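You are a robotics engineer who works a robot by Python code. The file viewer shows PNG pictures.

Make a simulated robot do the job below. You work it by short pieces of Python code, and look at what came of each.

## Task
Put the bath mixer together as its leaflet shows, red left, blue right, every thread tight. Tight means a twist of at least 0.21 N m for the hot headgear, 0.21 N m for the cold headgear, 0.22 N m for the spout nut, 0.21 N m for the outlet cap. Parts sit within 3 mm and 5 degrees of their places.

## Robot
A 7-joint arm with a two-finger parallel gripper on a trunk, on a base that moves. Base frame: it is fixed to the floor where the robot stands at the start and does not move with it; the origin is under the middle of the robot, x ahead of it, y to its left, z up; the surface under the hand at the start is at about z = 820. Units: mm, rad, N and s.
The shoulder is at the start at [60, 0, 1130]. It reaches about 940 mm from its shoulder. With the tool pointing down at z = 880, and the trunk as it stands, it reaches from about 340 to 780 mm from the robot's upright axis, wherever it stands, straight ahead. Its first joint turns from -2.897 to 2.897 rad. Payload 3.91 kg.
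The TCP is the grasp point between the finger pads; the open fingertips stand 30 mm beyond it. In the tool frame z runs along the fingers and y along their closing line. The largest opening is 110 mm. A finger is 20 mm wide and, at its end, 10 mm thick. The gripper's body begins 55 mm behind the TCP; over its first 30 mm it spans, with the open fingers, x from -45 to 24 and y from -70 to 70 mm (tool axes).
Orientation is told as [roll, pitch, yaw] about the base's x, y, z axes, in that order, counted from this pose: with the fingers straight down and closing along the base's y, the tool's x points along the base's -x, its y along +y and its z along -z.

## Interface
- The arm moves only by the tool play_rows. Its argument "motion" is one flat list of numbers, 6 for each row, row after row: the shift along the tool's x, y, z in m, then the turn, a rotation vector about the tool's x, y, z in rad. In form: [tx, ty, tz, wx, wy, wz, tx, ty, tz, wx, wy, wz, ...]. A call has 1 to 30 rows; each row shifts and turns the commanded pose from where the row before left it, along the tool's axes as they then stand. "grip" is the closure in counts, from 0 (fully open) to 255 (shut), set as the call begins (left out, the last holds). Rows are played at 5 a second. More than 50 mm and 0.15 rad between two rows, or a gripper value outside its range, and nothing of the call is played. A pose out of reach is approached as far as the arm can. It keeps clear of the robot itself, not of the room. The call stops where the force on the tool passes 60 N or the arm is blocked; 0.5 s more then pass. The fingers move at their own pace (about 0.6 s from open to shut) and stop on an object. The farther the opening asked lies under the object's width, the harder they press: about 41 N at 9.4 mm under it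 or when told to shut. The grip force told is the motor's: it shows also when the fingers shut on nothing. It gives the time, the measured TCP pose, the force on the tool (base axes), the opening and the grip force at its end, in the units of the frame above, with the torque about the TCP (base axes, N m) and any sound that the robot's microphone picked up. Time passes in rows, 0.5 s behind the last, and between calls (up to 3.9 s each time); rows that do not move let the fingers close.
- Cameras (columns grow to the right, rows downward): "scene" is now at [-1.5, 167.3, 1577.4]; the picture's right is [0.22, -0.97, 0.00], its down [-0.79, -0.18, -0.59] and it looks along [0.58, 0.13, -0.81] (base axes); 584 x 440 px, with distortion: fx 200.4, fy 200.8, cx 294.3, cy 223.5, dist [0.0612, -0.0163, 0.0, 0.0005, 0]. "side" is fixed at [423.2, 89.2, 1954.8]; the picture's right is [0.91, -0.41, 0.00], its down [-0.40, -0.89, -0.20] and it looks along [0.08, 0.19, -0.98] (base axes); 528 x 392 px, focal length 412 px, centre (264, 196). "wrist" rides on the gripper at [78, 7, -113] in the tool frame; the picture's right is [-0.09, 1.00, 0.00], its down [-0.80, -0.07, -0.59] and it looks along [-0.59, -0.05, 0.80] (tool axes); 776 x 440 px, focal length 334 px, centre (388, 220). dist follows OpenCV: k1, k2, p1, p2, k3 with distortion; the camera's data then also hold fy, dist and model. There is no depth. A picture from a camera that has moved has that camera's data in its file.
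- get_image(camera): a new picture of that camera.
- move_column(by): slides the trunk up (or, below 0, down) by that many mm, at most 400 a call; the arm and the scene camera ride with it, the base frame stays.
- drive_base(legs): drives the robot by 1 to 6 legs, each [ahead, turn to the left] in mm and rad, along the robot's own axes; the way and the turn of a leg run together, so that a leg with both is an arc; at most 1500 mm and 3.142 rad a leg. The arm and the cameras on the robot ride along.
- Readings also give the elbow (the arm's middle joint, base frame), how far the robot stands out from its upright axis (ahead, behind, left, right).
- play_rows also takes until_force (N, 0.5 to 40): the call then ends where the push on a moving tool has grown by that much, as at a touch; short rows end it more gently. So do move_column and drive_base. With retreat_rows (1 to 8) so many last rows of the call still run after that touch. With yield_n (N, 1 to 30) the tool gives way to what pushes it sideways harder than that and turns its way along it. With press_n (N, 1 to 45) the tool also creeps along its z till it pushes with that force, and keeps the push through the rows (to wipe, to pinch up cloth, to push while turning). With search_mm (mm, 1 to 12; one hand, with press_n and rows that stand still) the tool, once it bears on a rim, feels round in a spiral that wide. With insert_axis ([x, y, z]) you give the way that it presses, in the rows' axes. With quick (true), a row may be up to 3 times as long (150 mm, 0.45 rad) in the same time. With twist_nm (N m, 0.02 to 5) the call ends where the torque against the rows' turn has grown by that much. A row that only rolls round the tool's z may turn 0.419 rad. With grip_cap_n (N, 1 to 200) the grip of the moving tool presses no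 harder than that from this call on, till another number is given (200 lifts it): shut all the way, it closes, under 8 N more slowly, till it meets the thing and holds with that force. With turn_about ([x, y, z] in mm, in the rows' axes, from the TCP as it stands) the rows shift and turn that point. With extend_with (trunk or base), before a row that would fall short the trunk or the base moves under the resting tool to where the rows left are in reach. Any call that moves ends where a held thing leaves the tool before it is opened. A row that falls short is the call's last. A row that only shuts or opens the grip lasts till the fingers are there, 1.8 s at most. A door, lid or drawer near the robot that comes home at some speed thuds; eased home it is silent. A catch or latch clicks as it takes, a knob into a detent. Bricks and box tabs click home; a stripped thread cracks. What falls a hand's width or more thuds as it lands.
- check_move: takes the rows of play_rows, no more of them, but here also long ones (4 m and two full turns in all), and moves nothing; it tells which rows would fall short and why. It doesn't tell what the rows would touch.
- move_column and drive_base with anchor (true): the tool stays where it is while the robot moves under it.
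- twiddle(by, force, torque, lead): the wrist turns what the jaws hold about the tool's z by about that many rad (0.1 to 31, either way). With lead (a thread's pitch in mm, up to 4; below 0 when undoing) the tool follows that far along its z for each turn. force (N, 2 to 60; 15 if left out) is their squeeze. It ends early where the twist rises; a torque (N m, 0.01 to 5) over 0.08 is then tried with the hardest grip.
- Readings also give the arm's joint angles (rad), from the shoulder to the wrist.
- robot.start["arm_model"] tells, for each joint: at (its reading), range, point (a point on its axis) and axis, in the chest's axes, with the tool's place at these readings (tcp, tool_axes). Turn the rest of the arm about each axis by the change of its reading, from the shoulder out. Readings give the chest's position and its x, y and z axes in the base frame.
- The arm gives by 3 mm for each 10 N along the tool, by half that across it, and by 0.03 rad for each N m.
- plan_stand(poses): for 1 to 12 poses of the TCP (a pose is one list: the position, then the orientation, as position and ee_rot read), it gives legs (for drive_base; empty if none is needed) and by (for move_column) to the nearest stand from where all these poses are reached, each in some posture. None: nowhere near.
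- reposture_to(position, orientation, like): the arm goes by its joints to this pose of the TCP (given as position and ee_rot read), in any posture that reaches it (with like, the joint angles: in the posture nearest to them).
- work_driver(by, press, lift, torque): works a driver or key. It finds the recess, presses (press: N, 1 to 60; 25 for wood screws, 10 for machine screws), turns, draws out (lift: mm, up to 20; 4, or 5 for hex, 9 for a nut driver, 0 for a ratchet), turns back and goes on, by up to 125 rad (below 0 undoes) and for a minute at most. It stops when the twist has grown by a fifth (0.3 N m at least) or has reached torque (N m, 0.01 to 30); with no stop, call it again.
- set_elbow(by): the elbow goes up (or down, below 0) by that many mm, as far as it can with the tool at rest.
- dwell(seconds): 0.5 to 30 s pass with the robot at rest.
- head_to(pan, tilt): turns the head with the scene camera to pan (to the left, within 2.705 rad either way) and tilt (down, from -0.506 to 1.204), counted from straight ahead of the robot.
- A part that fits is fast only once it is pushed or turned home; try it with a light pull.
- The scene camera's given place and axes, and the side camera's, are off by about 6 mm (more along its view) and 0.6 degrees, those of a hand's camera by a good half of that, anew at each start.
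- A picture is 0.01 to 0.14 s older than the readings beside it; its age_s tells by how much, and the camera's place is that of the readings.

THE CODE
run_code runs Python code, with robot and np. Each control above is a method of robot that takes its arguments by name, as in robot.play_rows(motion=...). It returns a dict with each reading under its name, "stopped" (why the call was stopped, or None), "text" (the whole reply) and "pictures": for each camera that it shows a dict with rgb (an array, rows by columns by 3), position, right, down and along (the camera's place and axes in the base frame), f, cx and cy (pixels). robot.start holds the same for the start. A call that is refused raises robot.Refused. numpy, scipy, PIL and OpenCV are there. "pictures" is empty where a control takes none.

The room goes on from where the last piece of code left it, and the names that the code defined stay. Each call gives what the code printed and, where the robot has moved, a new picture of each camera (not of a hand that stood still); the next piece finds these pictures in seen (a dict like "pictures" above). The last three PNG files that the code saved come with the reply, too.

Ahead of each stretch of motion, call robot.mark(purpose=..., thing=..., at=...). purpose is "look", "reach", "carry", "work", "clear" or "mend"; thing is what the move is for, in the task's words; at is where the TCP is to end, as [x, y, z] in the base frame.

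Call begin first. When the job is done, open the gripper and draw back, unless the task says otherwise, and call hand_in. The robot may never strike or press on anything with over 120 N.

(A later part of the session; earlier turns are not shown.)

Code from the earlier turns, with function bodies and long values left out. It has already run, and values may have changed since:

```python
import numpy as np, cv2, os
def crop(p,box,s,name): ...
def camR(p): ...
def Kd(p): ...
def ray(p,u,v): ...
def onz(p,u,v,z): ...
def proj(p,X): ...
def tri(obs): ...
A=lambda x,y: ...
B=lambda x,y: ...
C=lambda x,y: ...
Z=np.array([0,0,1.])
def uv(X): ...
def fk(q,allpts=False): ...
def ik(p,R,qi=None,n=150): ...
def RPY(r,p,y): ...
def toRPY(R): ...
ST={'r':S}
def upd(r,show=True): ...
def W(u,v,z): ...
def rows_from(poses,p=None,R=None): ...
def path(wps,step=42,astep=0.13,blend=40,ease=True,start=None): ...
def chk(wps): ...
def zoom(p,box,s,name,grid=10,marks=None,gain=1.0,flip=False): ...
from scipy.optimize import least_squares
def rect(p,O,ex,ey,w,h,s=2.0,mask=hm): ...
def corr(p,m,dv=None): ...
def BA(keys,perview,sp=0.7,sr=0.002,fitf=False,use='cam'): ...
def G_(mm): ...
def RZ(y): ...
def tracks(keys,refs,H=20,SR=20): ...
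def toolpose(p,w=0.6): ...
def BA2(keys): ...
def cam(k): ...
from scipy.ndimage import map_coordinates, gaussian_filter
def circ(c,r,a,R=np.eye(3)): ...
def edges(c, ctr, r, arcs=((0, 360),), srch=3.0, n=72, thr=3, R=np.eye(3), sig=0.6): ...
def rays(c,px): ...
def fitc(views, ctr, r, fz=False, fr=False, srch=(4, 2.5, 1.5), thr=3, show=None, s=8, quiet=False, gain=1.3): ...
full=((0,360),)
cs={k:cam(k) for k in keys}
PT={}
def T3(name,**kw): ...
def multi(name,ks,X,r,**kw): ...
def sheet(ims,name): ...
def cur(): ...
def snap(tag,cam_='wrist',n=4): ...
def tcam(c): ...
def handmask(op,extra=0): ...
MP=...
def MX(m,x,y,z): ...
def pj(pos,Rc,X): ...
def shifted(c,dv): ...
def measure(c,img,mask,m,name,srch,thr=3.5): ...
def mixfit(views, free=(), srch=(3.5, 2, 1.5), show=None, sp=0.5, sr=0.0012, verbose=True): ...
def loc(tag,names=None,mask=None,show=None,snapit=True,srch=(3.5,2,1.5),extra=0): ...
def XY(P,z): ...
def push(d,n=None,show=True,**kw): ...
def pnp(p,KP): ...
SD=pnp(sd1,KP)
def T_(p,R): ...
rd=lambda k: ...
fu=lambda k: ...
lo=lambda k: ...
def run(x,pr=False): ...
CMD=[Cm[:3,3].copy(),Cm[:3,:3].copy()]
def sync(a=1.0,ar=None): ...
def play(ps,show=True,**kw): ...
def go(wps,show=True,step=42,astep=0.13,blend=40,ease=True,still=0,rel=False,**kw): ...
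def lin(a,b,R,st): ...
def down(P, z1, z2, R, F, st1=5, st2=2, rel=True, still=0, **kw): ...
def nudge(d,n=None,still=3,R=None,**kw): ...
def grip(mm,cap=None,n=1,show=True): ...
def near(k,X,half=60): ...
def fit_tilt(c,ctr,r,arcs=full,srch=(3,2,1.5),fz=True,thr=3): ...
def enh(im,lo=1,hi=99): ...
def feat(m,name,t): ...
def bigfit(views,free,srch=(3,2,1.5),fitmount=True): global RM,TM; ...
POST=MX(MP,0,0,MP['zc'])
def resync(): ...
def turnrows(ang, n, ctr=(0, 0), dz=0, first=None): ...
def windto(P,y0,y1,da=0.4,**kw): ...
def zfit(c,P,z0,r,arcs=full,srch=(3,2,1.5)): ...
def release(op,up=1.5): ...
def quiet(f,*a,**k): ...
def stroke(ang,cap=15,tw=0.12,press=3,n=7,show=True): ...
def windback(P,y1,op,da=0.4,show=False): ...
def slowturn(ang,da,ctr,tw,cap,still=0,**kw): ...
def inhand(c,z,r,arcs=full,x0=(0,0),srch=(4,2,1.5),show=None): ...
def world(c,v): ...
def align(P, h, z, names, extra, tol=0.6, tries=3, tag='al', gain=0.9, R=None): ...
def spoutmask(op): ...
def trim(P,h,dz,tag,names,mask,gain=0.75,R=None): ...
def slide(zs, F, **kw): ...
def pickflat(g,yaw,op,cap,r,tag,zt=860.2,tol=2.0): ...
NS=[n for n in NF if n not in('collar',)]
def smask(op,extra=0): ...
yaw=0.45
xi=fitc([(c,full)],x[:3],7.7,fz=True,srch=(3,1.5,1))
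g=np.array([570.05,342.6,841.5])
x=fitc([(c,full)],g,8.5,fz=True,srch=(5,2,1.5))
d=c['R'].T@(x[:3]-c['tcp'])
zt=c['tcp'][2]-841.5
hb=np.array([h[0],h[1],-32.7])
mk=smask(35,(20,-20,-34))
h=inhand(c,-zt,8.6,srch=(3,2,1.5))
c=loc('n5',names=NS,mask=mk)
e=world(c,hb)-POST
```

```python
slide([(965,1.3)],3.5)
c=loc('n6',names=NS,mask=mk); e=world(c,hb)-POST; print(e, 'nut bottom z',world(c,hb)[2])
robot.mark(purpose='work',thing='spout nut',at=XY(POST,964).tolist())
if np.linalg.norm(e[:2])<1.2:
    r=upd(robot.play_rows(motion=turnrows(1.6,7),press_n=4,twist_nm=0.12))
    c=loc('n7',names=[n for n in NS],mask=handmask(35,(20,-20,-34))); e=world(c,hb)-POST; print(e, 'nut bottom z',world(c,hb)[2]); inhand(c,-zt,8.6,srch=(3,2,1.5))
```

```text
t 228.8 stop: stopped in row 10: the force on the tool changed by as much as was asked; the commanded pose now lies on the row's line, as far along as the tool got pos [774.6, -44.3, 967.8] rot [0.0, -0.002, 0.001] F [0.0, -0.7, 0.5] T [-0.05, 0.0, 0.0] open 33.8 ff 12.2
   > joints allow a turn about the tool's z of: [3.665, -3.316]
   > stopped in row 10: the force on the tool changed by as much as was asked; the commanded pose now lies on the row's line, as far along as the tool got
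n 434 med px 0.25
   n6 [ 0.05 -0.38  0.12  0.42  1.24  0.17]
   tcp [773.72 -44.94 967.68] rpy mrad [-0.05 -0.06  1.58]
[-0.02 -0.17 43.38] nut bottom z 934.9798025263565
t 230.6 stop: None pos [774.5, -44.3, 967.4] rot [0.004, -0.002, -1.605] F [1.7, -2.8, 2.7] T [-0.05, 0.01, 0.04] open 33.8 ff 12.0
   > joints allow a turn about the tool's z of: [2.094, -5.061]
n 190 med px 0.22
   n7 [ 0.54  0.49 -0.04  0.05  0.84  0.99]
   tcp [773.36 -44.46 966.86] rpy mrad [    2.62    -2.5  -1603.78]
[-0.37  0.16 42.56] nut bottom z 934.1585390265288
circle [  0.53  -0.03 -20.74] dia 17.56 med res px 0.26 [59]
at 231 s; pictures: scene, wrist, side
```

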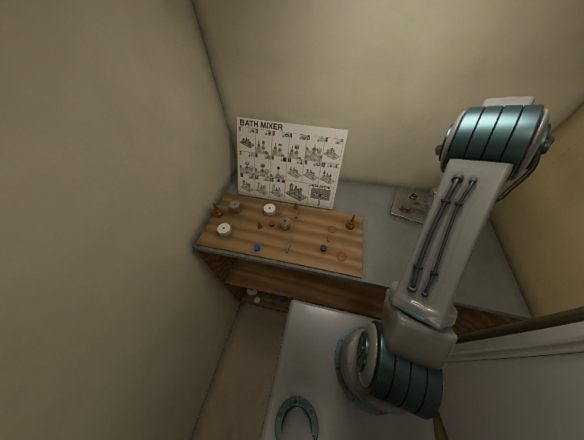

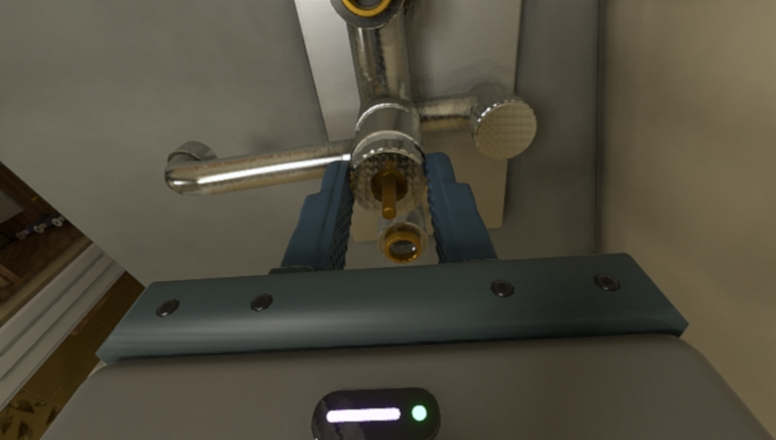

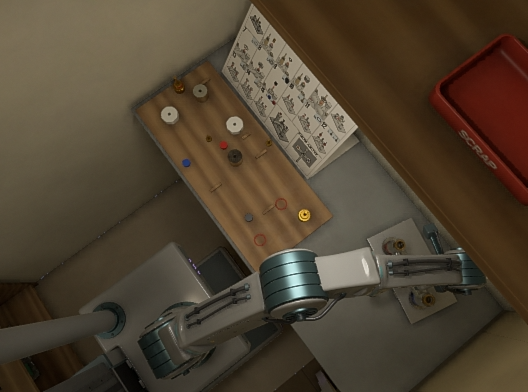

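```python
CMD[0]=cur()[0]-[0.3,-0.4,1.5]; CMD[1]=RZ(-1.6)
n=6; ps=[(CMD[0].copy(),CMD[1].copy()),(XY(POST,967),RZ(-1.49))]+[(XY(POST,967.2),RZ(-1.49+(0.8+1.49)*i/n)) for i in range(1,n+1)]
play(ps,grip=G_(44))
c=loc('n8',names=NS,mask=handmask(44,(20,-20,-34))); zn=zfit(c,POST,946.4,8.6)
r=upd(robot.twiddle(by=9.5,force=15,torque=0.32,lead=1.5)); print(r['joint angles'])
c=loc('n9',names=NS,mask=handmask(44,(20,-20,-34))); zn=zfit(c,POST,zn-2,8.6)
```

```text
t 232.9 stop: None pos [775.3, -44.7, 966.7] rot [-0.001, -0.005, 0.799] F [-0.1, 0.6, -0.6] T [0.05, 0.02, -0.01] open 43.6 ff 0.0
   > joints allow a turn about the tool's z of: [4.538, -2.618]
n 251 med px 0.15
   n8 [-0.21 -0.49 -0.28  2.35  1.45  0.52]
   tcp [774.85 -45.39 966.54] rpy mrad [  2.67  -4.66 799.87]
   top if centred [773.91 -44.89 946.72] dia 17.47
t 261.7 stop: None pos [772.5, -43.5, 965.6] rot [-0.001, 0.0, -2.427] F [-0.1, 0.0, 0.6] T [0.01, -0.04, -0.02] open 53.4 ff 0.0
   > mean force: [-0.22, -0.14, -0.17]
   > fingers rolled: 9.495
   > strokes: 4
[0.026, 0.766, -0.599, 1.361, 0.443, 1.147, 1.974]
n 226 med px 0.2
   n9 [ 1.48 -0.25  0.11  1.01  1.04 -1.53]
   tcp [773.41 -44.72 965.  ] rpy mrad [   -2.51    -0.41 -2429.13]
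   top if centred [773.59 -44.47 944.94] dia 17.45
at 262 s; pictures: scene, wrist, side
```

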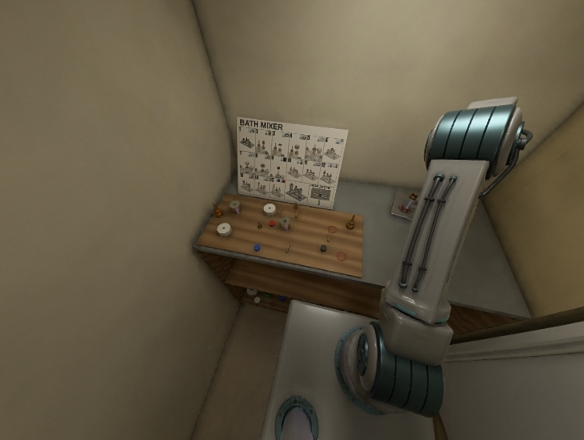

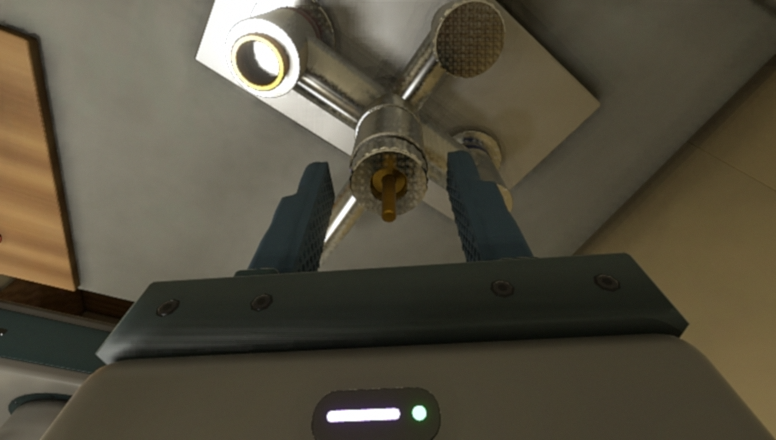

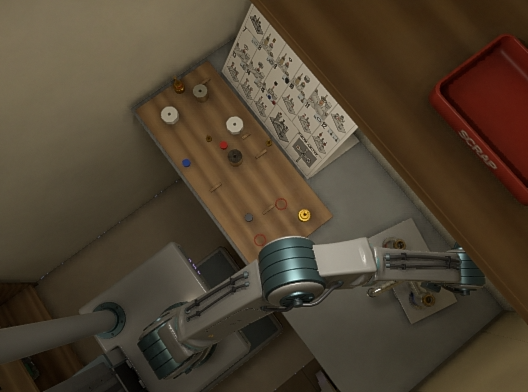

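```python
r=upd(robot.twiddle(by=20,force=15,torque=0.32,lead=1.5)); print(r['text'])
c=loc('n10',names=NS,mask=handmask(54,(20,-20,-34))); zn=zfit(c,POST,zn-2,8.6)
```

```text
t 323.8 stop: None pos [773.9, -45.2, 961.1] rot [-0.004, 0.005, 2.978] F [-0.1, -0.3, 0.0] T [0.01, 0.02, 0.0] open 53.4 ff 0.1
   > mean force: [-0.19, -0.03, -0.11]
   > fingers rolled: 16.581
   > strokes: 6
time: 323.8
position: [773.9, -45.2, 961.1]
ee_rot: [-0.004, 0.005, 2.978]
ft_force: [-0.1, -0.3, 0.0]
mean force: [-0.19, -0.03, -0.11]
torque: [0.01, 0.02, 0.0]
opening: 53.4
finger_force: 0.1
joint angles: [-0.056, 0.819, -0.759, 1.365, 0.581, 1.182, 2.765]
elbow: [471.3, 107.5, 1268.3]
trunk travel left (down, up): [-476.0, 134.0]
robot x, y, heading: [122.0, 37.0, 0.227]
stands out: [712.0, 258.0, 259.0, 286.0]
chest position: [123.5, 38.8, 1030.5]
chest axes: [[0.9753, 0.221, -0.0001], [-0.221, 0.9753, 0.0], [0.0001, 0.0, 1.0]]
head pan, tilt: [0.225, 0.937]
fingers rolled: 16.581
strokes: 6
n 390 med px 0.21
   n10 [ 0.79 -0.75  0.61  1.88 -1.36 -0.25]
   tcp [774.35 -44.84 961.94] rpy mrad [  -7.08    5.43 2979.42]
   top if centred [773.81 -44.77 941.38] dia 17.11
at 324 s; pictures: scene, wrist, side
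```

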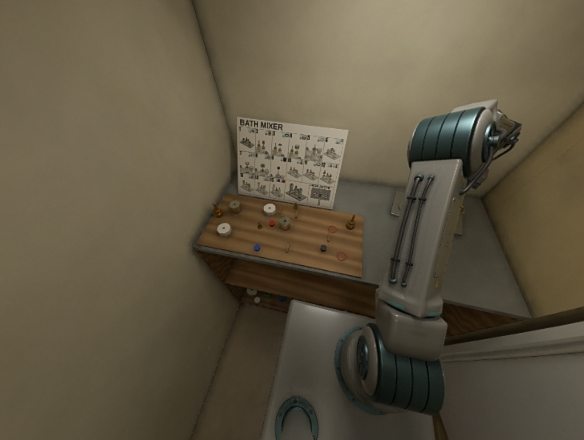

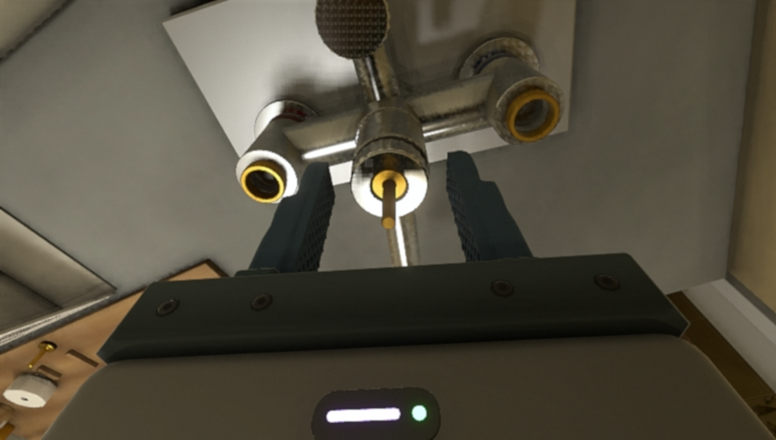

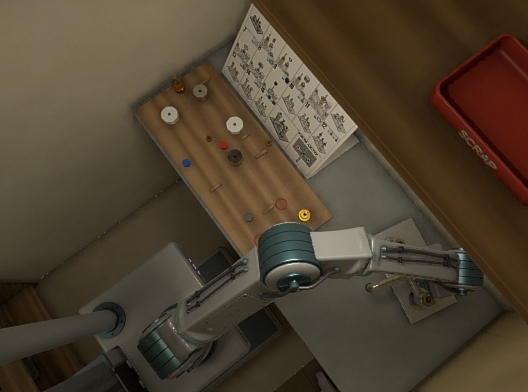

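```python
CMD[0],CMD[1]=cur(); y0=-3.304; y1=0.45
ys=np.r_[y0+0.12,y0+0.24,np.linspace(y0+0.24,y1,10)[1:]]
ps=[(CMD[0]+(XY(POST,963.2)-CMD[0])*min(1,(i+1)/2),RZ(y)) for i,y in enumerate(ys)]
play(ps,grip=G_(46))
c=loc('n11',names=NS,mask=handmask(46,(20,-20,-34))); zn=zfit(c,POST,zn,8.6)
zoom(c,(290,0,560,240),5,'a.png',gain=1.3,marks=[proj(c,MX(MP,-np.arange(15,130,5.),0,916))])
d=snap('sd3','side',8); SD['rgb']=d['rgb']; zoom(SD,(355,225,460,325),9,'b.png',gain=1.3,marks=[proj(SD,MX(MP,-np.arange(15,130,5.),0,916))])
```

```text
t 326.4 stop: None pos [773.9, -45.5, 962.5] rot [-0.005, -0.001, 0.456] F [-0.1, 0.6, 0.2] T [-0.03, 0.0, -0.02] open 46.4 ff 0.1
   > joints allow a turn about the tool's z of: [4.189, -2.967]
n 344 med px 0.21
   n11 [-0.52 -0.05 -0.88  0.54  1.53 -0.35]
   tcp [773.2  -45.23 962.47] rpy mrad [ -2.75   0.02 455.93]
   top if centred [773.77 -44.68 941.15] dia 17.7
at 326 s; pictures: scene, wrist, side, a.png, b.png
```

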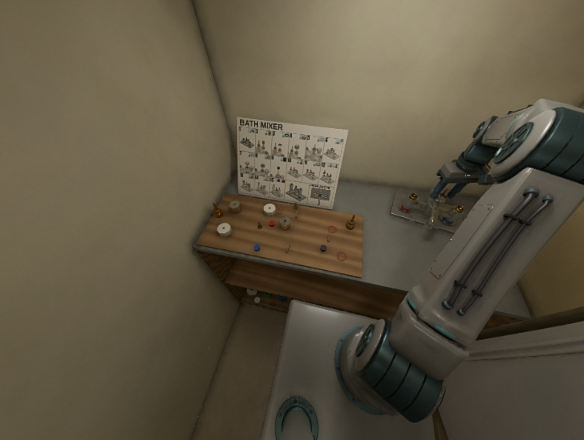

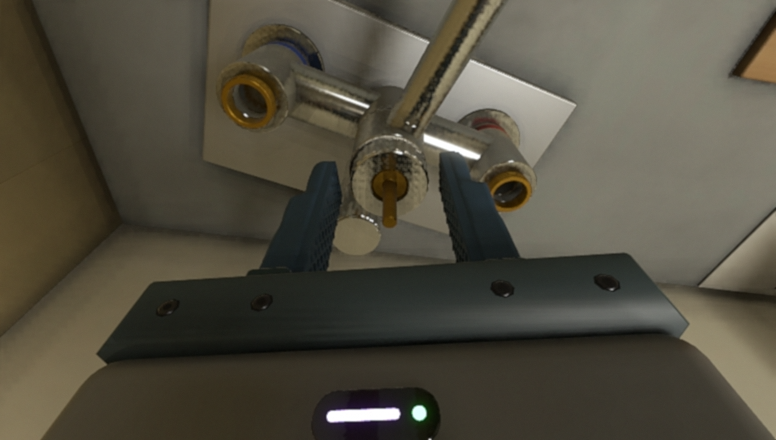

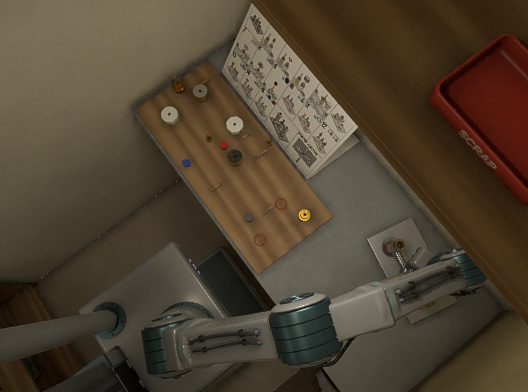

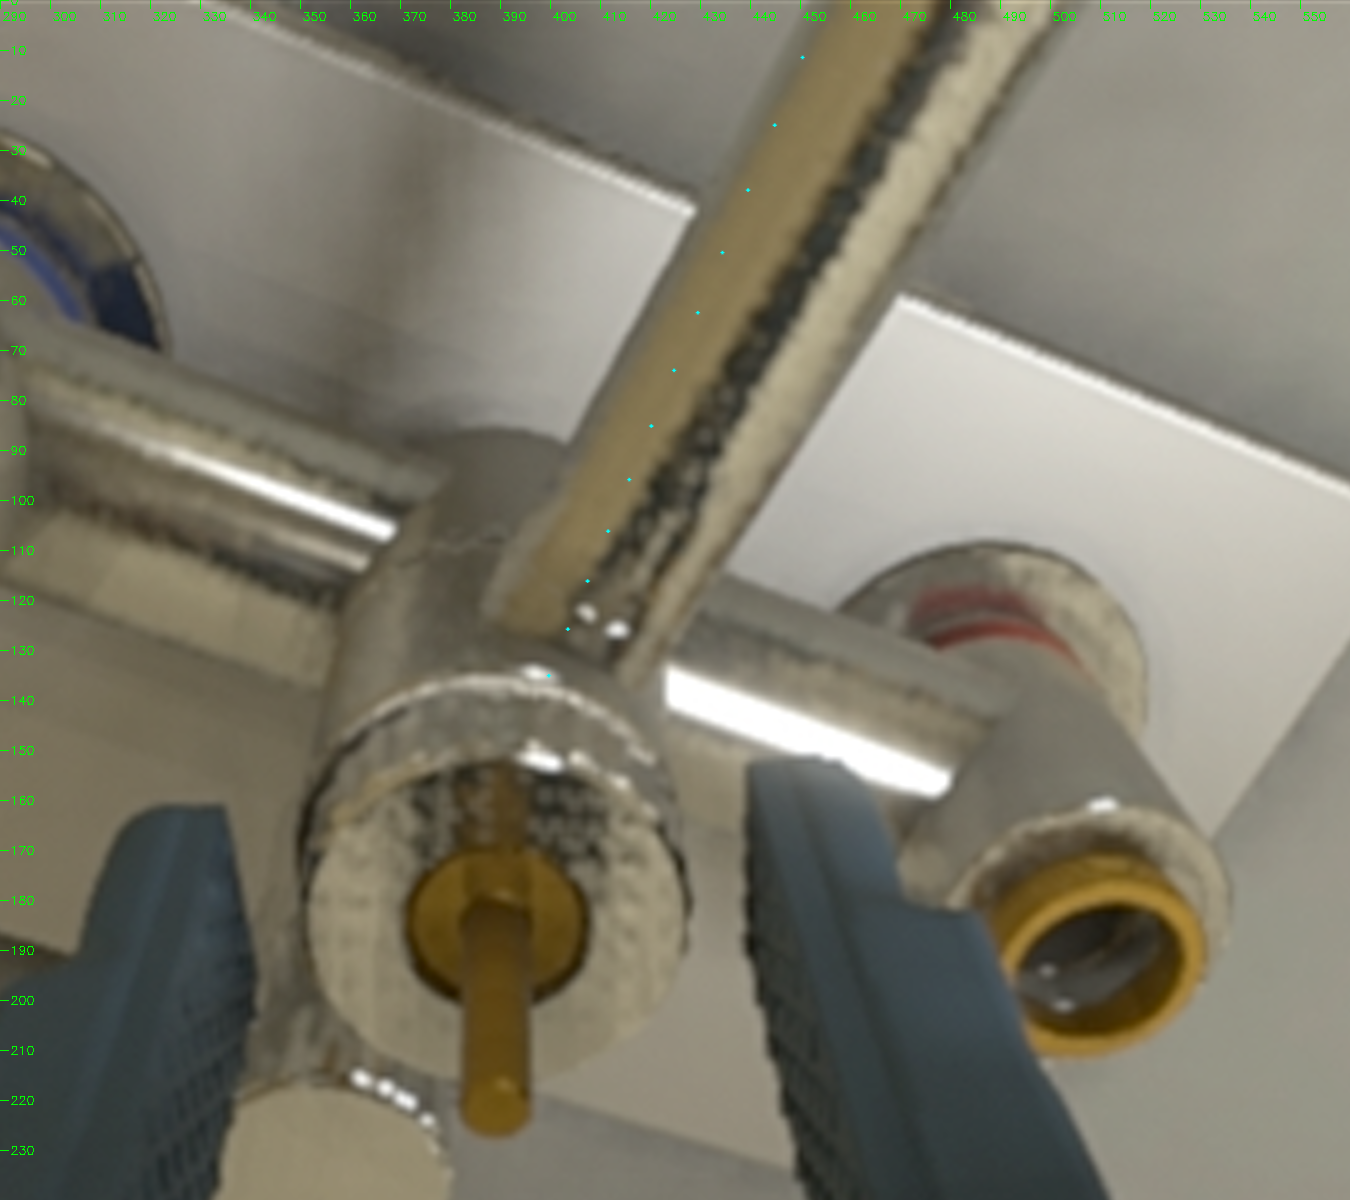

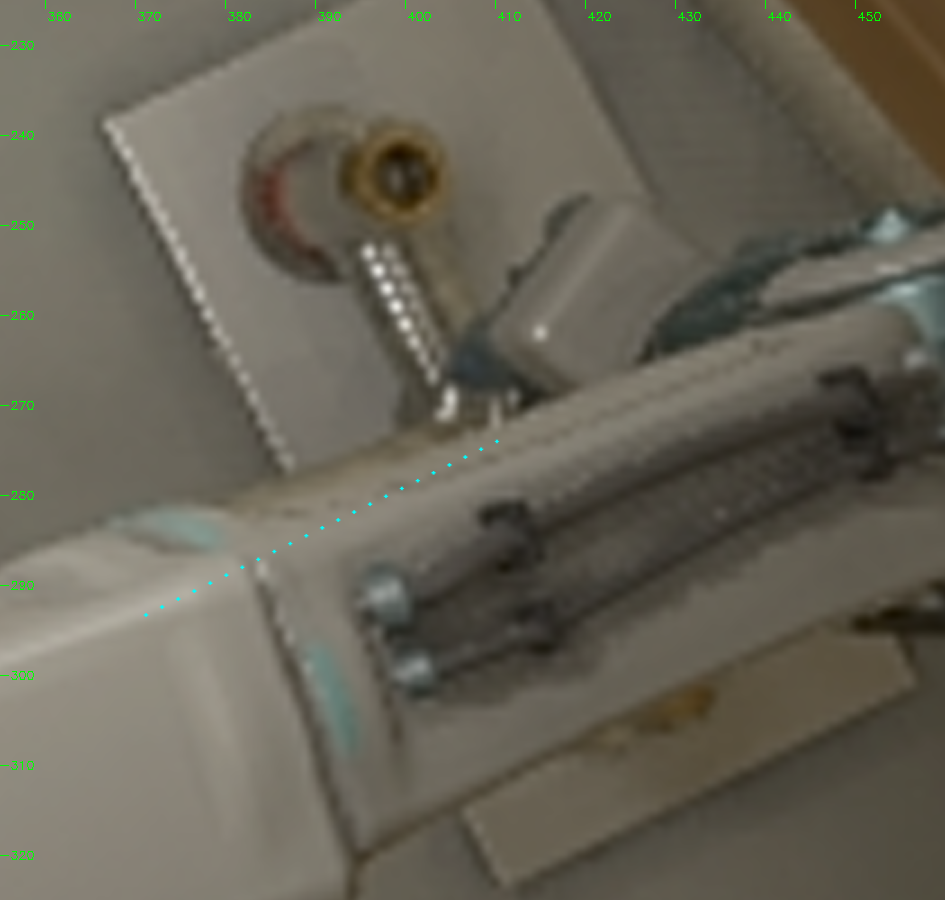

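```python
def tubefit(c,a0,z0=916,fitz=False,srange=(28,100),mask=None,srch=(8,4,2)):
    img=gaussian_filter(c['rgb'].astype(float),(.7,.7,0)); x=np.array([a0,9.8,z0]); ss=np.arange(*srange,2.)
    def pts(x,sg):
        d=np.array([-np.cos(x[0]+MP['psi']),-np.sin(x[0]+MP['psi']),0]); X=XY(POST,x[2])+ss[:,None]*d; n=np.cross(d,X-c['position']); n/=np.linalg.norm(n,axis=1)[:,None]
        return proj(c,X+sg*x[1]*n)
    for sr in srch:
        M=[]
        for sg in(-1,1):
            q=pts(x,sg); t=np.gradient(q,axis=0); nn=np.c_[t[:,1],-t[:,0]]; nn/=np.linalg.norm(nn,axis=1)[:,None]; s=np.arange(-sr,sr,.1)
            for i in range(len(ss)):
                if not(sr<q[i,0]<775-sr and 3<q[i,1]<436) or (mask is not None and mask[int(q[i,1]),int(q[i,0])]): continue
                P_=q[i]+s[:,None]*nn[i]; f=lambda o:np.stack([map_coordinates(img[...,ch],(P_+o*nn[i]).T[::-1],order=1) for ch in range(3)],1)
                g_=np.linalg.norm(f(.7)-f(-.7),axis=1); j=g_.argmax()
                if g_[j]>3: M.append((sg,i,P_[j],nn[i]))
        def res(y):
            xx=np.r_[y[:2],y[2] if fitz else z0] if not fitz else np.r_[a0,y[1],y[2]]; Q={sg:pts(xx,sg) for sg in(-1,1)}
            return np.r_[[(Q[sg][i]-p)@n for sg,i,p,n in M],(y[1]-9.8)*3]
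        so=least_squares(res,x,loss='cauchy',f_scale=.7,x_scale=[.01,1,1]); x=np.r_[a0,so.x[1:]] if fitz else np.r_[so.x[:2],z0]
    print('spout angle deg',np.degrees(x[0]).round(2),'r',x[1].round(2),'z',x[2].round(1),len(M),np.median(np.abs(so.fun)).round(2)); return x
tubefit(cs['s9'],0,mask=handmask(50)); tubefit(cs['n6'],0,mask=handmask(35));
zt_=tubefit(cs['n7'],-0.008,fitz=True,mask=handmask(35))[2]
tubefit(cs['n8'],0,zt_,mask=handmask(44)); tubefit(cs['n11'],-0.12,zt_,mask=handmask(46))
r=upd(robot.play_rows(motion=[0.]*6+[0,0,0,0,0,0.07]*20,grip=255,grip_cap_n=22,twist_nm=0.15))
c=loc('n12',names=NS,mask=handmask(35,(20,-20,-34))); zn=zfit(c,POST,zn,8.6); 
```

```text
spout angle deg -0.33 r 9.22 z 916.0 72 0.19
spout angle deg -0.06 r 9.14 z 916.0 41 0.24
spout angle deg -0.46 r 7.03 z 918.7 59 0.97
spout angle deg 2.2 r 8.3 z 918.7 58 1.07
spout angle deg -4.53 r 8.66 z 918.7 48 1.14
t 329.1 stop: stopped in row 6: the torque grew by the amount asked; the commanded pose is now the measured one pos [774.4, -45.1, 962.4] rot [-0.005, 0.0, 0.213] F [-1.8, -0.7, 0.8] T [0.08, -0.08, -0.15] open 33.5 ff 20.1
   > joints allow a turn about the tool's z of: [4.014, -3.142]
   > stopped in row 6: the torque grew by the amount asked; the commanded pose is now the measured one
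n 441 med px 0.24
   n12 [-0.7  -0.41 -0.05 -0.21  1.85  1.19]
   tcp [773.68 -44.7  962.29] rpy mrad [ -3.6    0.9  214.67]
   top if centred [773.8  -44.73 941.15] dia 17.72
at 329 s; pictures: scene, wrist, side
```

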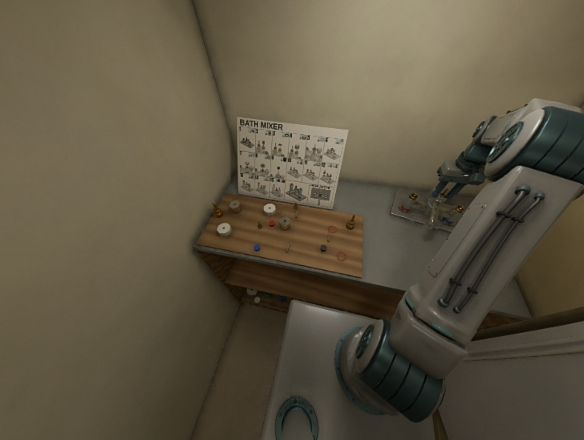

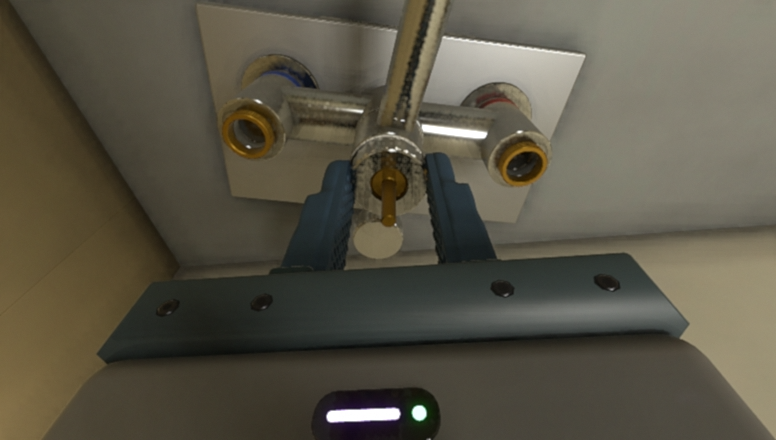

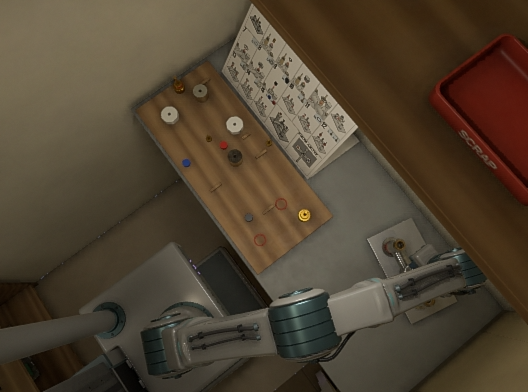

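```python
ZS=tubefit(cs['n8'],-0.003,z0=912,fitz=True,mask=handmask(44))[2]
for k in('n11','n12'): tubefit(cs[k],-0.11,ZS,mask=handmask(46))
d=c['R'].T@(XY(POST,c['tcp'][2])-c['tcp']); print(d, ST['r']['torque'])
r=slowturn(1.0,0.04,d[:2],0.42,30)
c=loc('n13',names=NS,mask=handmask(35,(20,-20,-34))); zn=zfit(c,POST,zn,8.6); tubefit(c,-0.11,ZS,mask=handmask(36))
```

```text
spout angle deg -0.17 r 9.01 z 911.5 60 0.56
spout angle deg -6.48 r 9.14 z 911.5 48 0.97
spout angle deg -6.16 r 9.39 z 911.5 42 0.55
[-0.11 -0.1   0.  ] [0.08, -0.08, -0.15]
t 331.7 stop: stopped in row 6: the torque grew by the amount asked; the commanded pose is now the measured one pos [774.2, -44.4, 961.9] rot [-0.002, 0.0, 0.059] F [-0.2, 0.1, 0.2] T [-0.05, 0.05, -0.1] open 33.5 ff 24.4
   > joints allow a turn about the tool's z of: [3.84, -3.316]
   > stopped in row 6: the torque grew by the amount asked; the commanded pose is now the measured one
n 448 med px 0.24
   n13 [-0.09 -0.32  0.82  0.08  1.3   1.33]
   tcp [774.08 -44.77 962.22] rpy mrad [-1.96  1.74 61.3 ]
   top if centred [773.81 -44.75 941.37] dia 17.56
spout angle deg -8.74 r 9.56 z 911.5 41 0.5
at 332 s; pictures: scene, wrist, side
```

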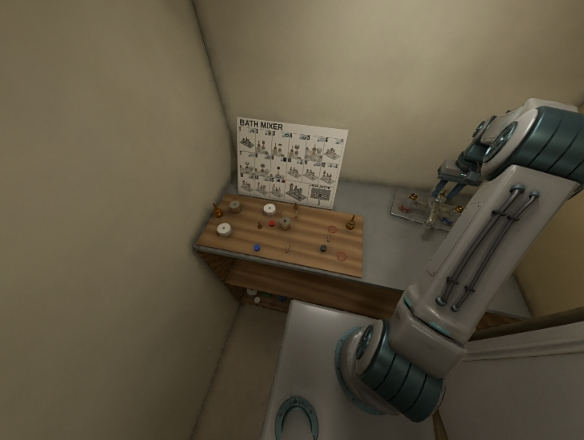

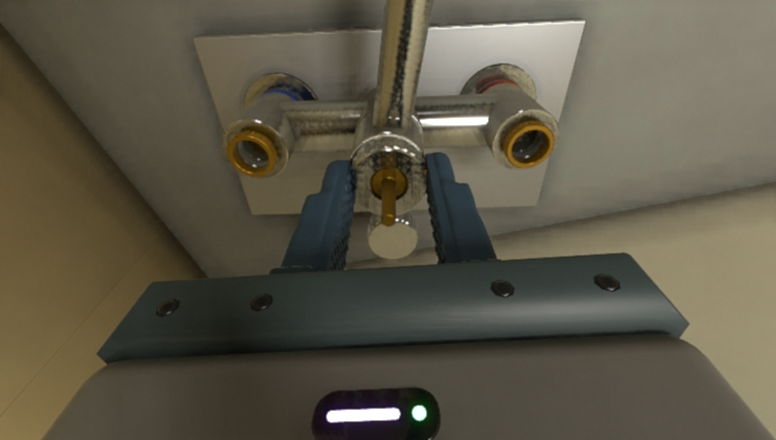

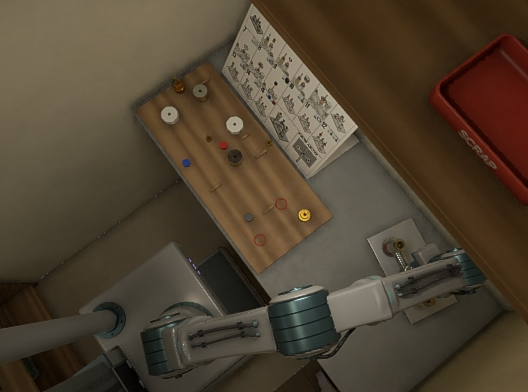

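```python
CMD[0],CMD[1]=cur()
def spt(a,s=90): return XY(POST,911.5)+s*np.array([-np.cos(np.radians(a)+MP['psi']),-np.sin(np.radians(a)+MP['psi']),0])
P=spt(-8.7)
robot.mark(purpose='mend',thing='spout',at=XY(spt(1)+[0,-8,0],936).tolist())
grip(46,show=False)
go([(XY(POST,972)+[-8,0,0],RZ(0.03)),(XY(P,968)+[12,-3,0],RZ(0)),(XY(P,936)+[0,-3,0],RZ(0))],step=24,blend=10,grip=G_(42))
c=loc('n14',names=NS,mask=smask(42)); a=np.degrees(tubefit(c,-0.15,ZS,srange=(26,74),mask=handmask(42))[0])
zoom(c,(250,0,530,280),4,'a.png',gain=1.3)
```

```text
t 333.9 stop: None pos [684.1, -33.8, 935.8] rot [-0.002, -0.004, 0.003] F [0.1, 0.3, 0.2] T [-0.03, 0.03, 0.05] open 41.3 ff 0.1
   > joints allow a turn about the tool's z of: [4.014, -3.665]
   meas-aim [-0.59  1.45 -0.2 ] [-1.99 -4.    3.  ] q [0.367, 0.518, -0.035, 1.77, 0.021, 0.848, -0.192]
n 106 med px 0.08
   n14 [-0.    0.19 -0.    0.19  0.33 -0.  ]
   tcp [685.03 -35.06 935.03] rpy mrad [-2.02 -3.67  4.15]
spout angle deg -8.75 r 9.68 z 911.5 34 0.37
at 334 s; pictures: scene, wrist, side, a.png
```

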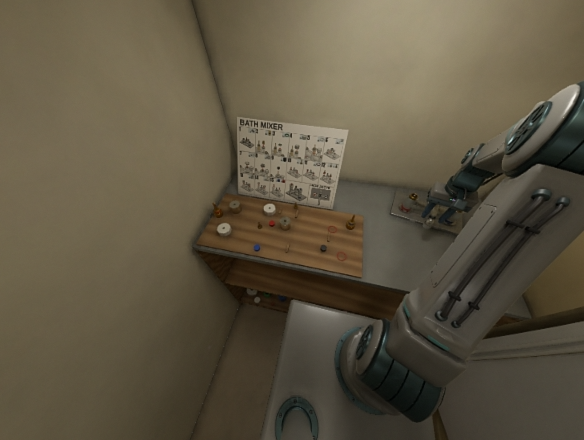

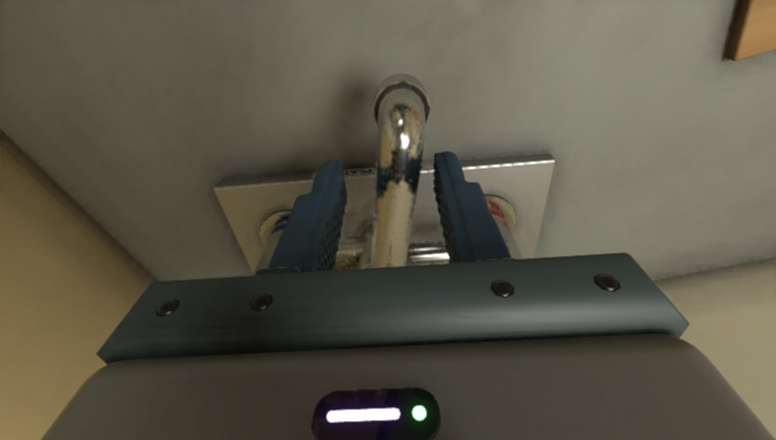

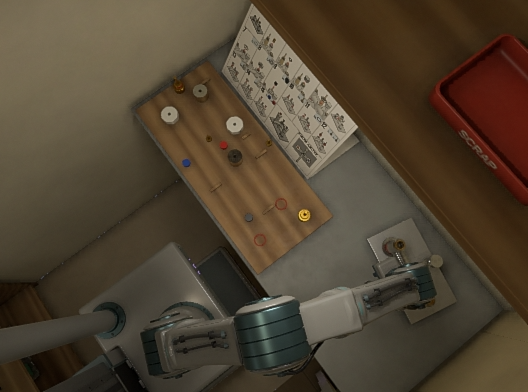

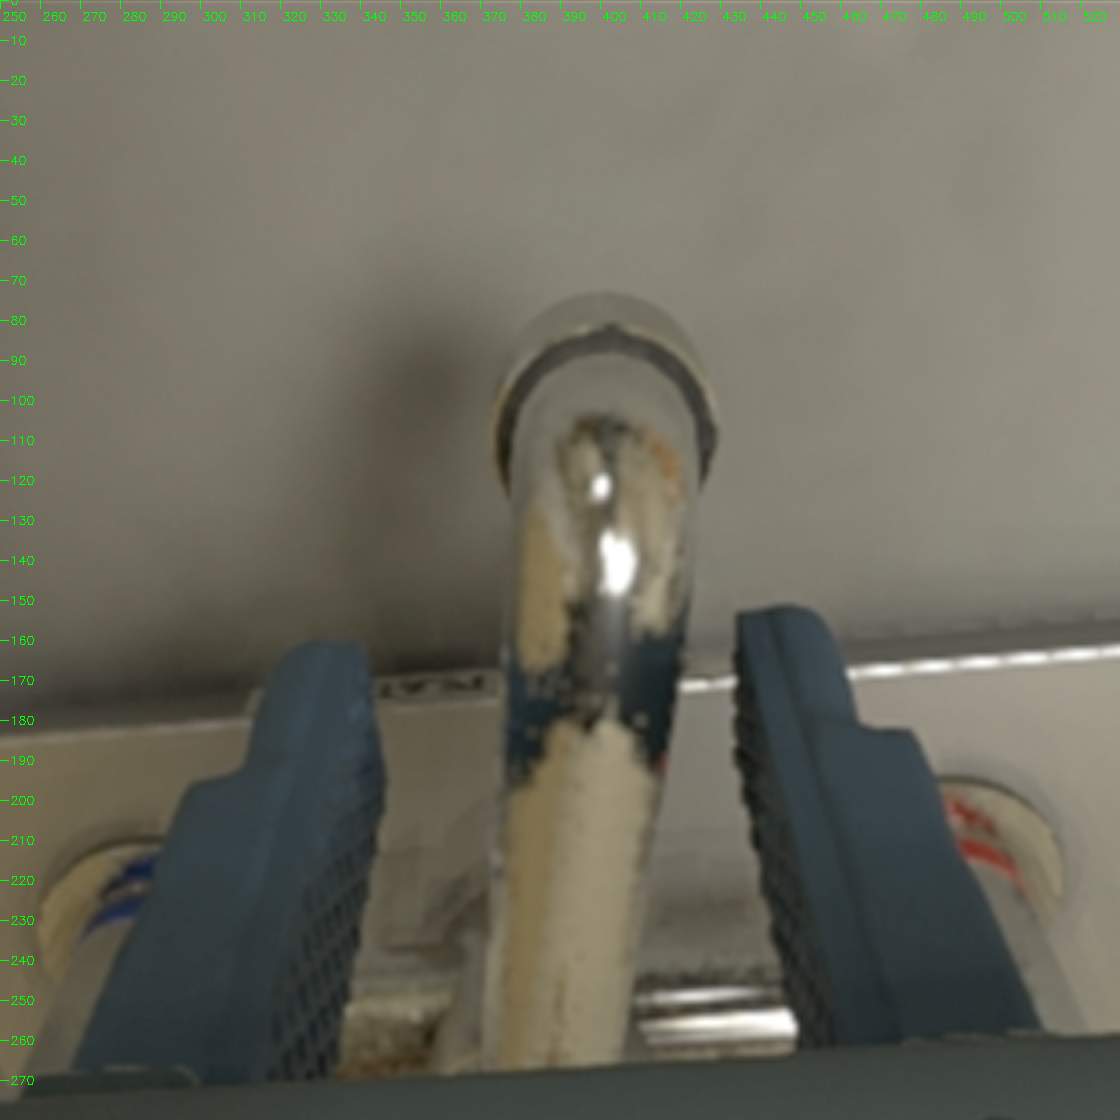

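```python
p=cur()[0]; d=np.array([-0.8,-58.0-p[1],0])
play(lin(CMD[0],CMD[0]+d,CMD[1],3)+[(CMD[0]+d,CMD[1])]*2,until_force=10)
c=loc('n15',names=NS,mask=smask(42)); a=np.degrees(tubefit(c,0,ZS,srange=(26,90),mask=handmask(30),srch=(10,4,2))[0])
zoom(c,(250,0,530,280),4,'a.png',gain=1.3,marks=[proj(c,MX(MP,-np.arange(15,130,5.),0,911.5))])
a1=zoom(cs['n14'],(300,155,450,190),10,None,gain=1.3,grid=0,flip=True);a2=zoom(c,(340,150,490,185),10,None,gain=1.3,grid=0,flip=True); sheet([a1,a2],'b.png')
```

```text
t 335.7 stop: stopped in row 6: the force on the tool changed by as much as was asked; the commanded pose now lies on the row's line, as far along as the tool got pos [684.4, -42.1, 937.1] rot [0.004, -0.003, 0.004] F [1.9, 4.1, 0.4] T [0.08, 0.01, -0.08] open 42.0 ff 2.3
   > joints allow a turn about the tool's z of: [4.014, -3.665]
   > stopped in row 6: the force on the tool changed by as much as was asked; the commanded pose now lies on the row's line, as far along as the tool got
n 107 med px 0.08
   n15 [-0.01  0.56 -1.45  0.67  0.86 -0.18]
   tcp [684.87 -41.76 935.9 ] rpy mrad [ 5.58 -2.55  3.31]
spout angle deg -0.39 r 8.63 z 911.5 37 1.02
at 336 s; pictures: scene, wrist, side, a.png, b.png
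```

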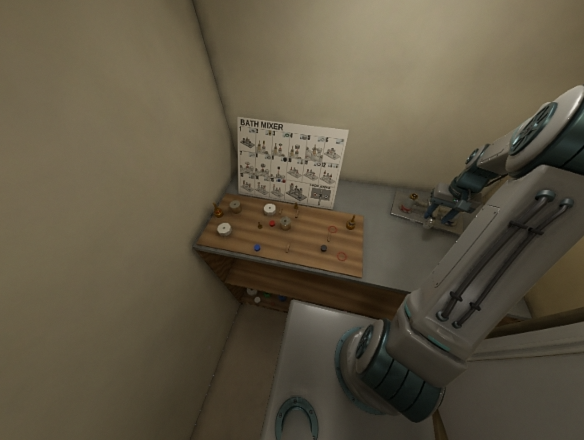

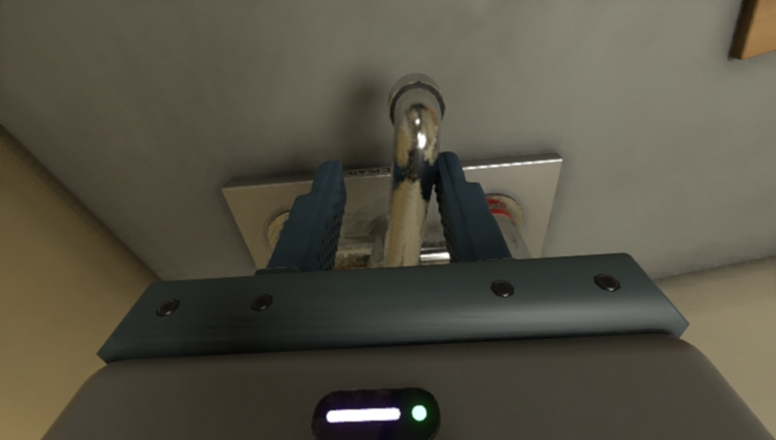

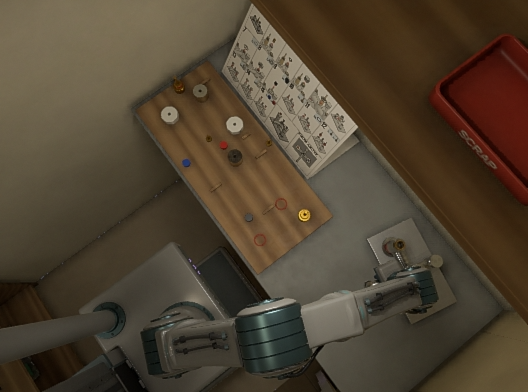

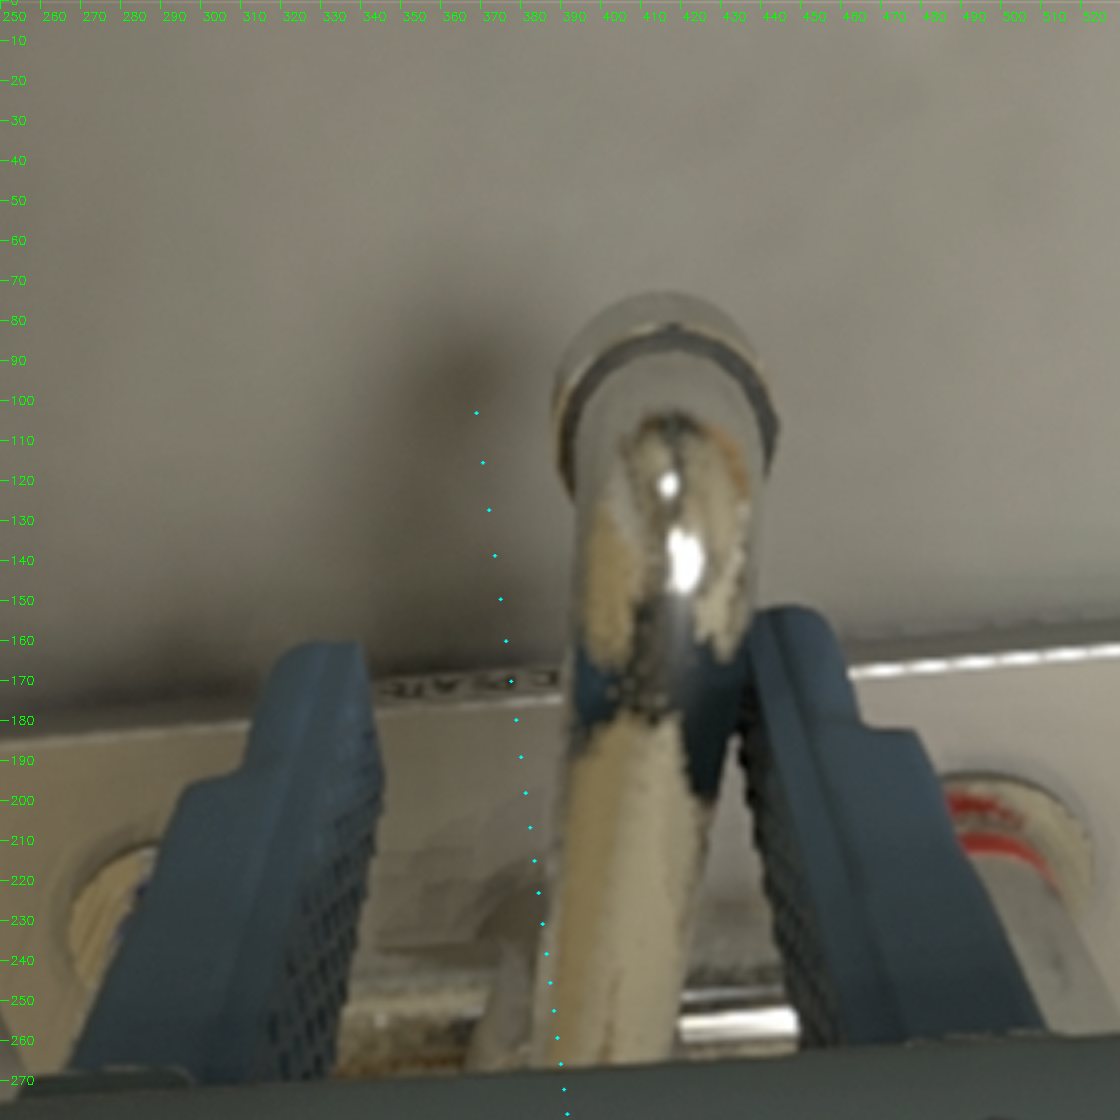

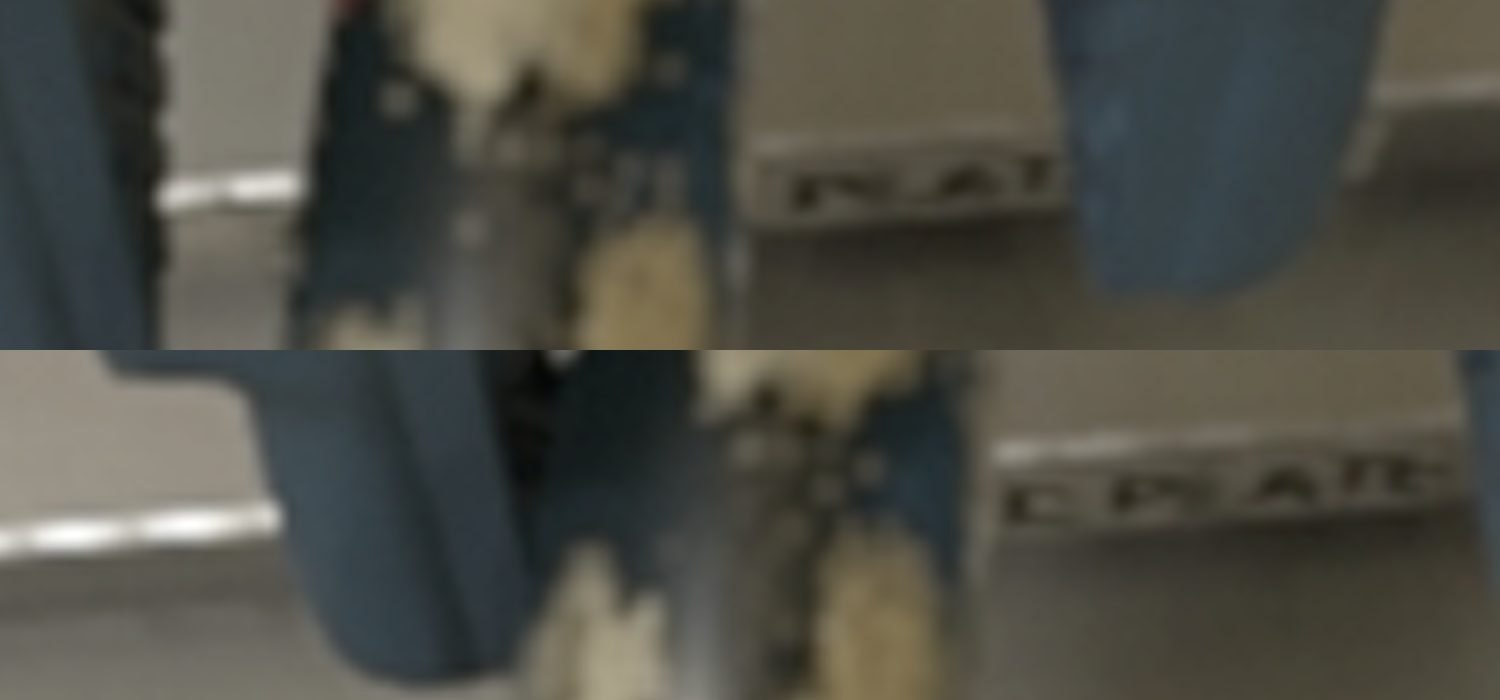

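```python
def tubemarks(c,a,z=911.5,r=9.6):
    ss=np.arange(22,110,4.); d=np.array([-np.cos(np.radians(a)+MP['psi']),-np.sin(np.radians(a)+MP['psi']),0]); X=XY(POST,z)+ss[:,None]*d; n=np.cross(d,X-c['position']); n/=np.linalg.norm(n,axis=1)[:,None]
    return [proj(c,X+r*n),proj(c,X-r*n)]
ims=[zoom(cs[k],(340,0,540,140),4,None,marks=tubemarks(cs[k],a),gain=1.3) for k,a in(('n11',-8.7),('n12',-8.7),('n13',-8.7),('n8',0))]
ims[3]=zoom(cs['n8'],(400,0,600,140),4,None,marks=tubemarks(cs['n8'],0),gain=1.3)
sheet([np.hstack(ims[:2]),np.hstack(ims[2:])],'a.png')
for k in('n11','n12','n13'): tubefit(cs[k],-0.152,ZS,mask=handmask(36),srch=(3,2,1.5))
zoom(cs['n7'],(150,100,400,230),6,'b.png',gain=1.3,marks=tubemarks(cs['n7'],0))
```

```text
spout angle deg -6.8 r 9.35 z 911.5 49 0.56
spout angle deg -6.28 r 9.49 z 911.5 42 0.62
spout angle deg -8.77 r 9.58 z 911.5 41 0.5
at 336 s; pictures: a.png, b.png
```

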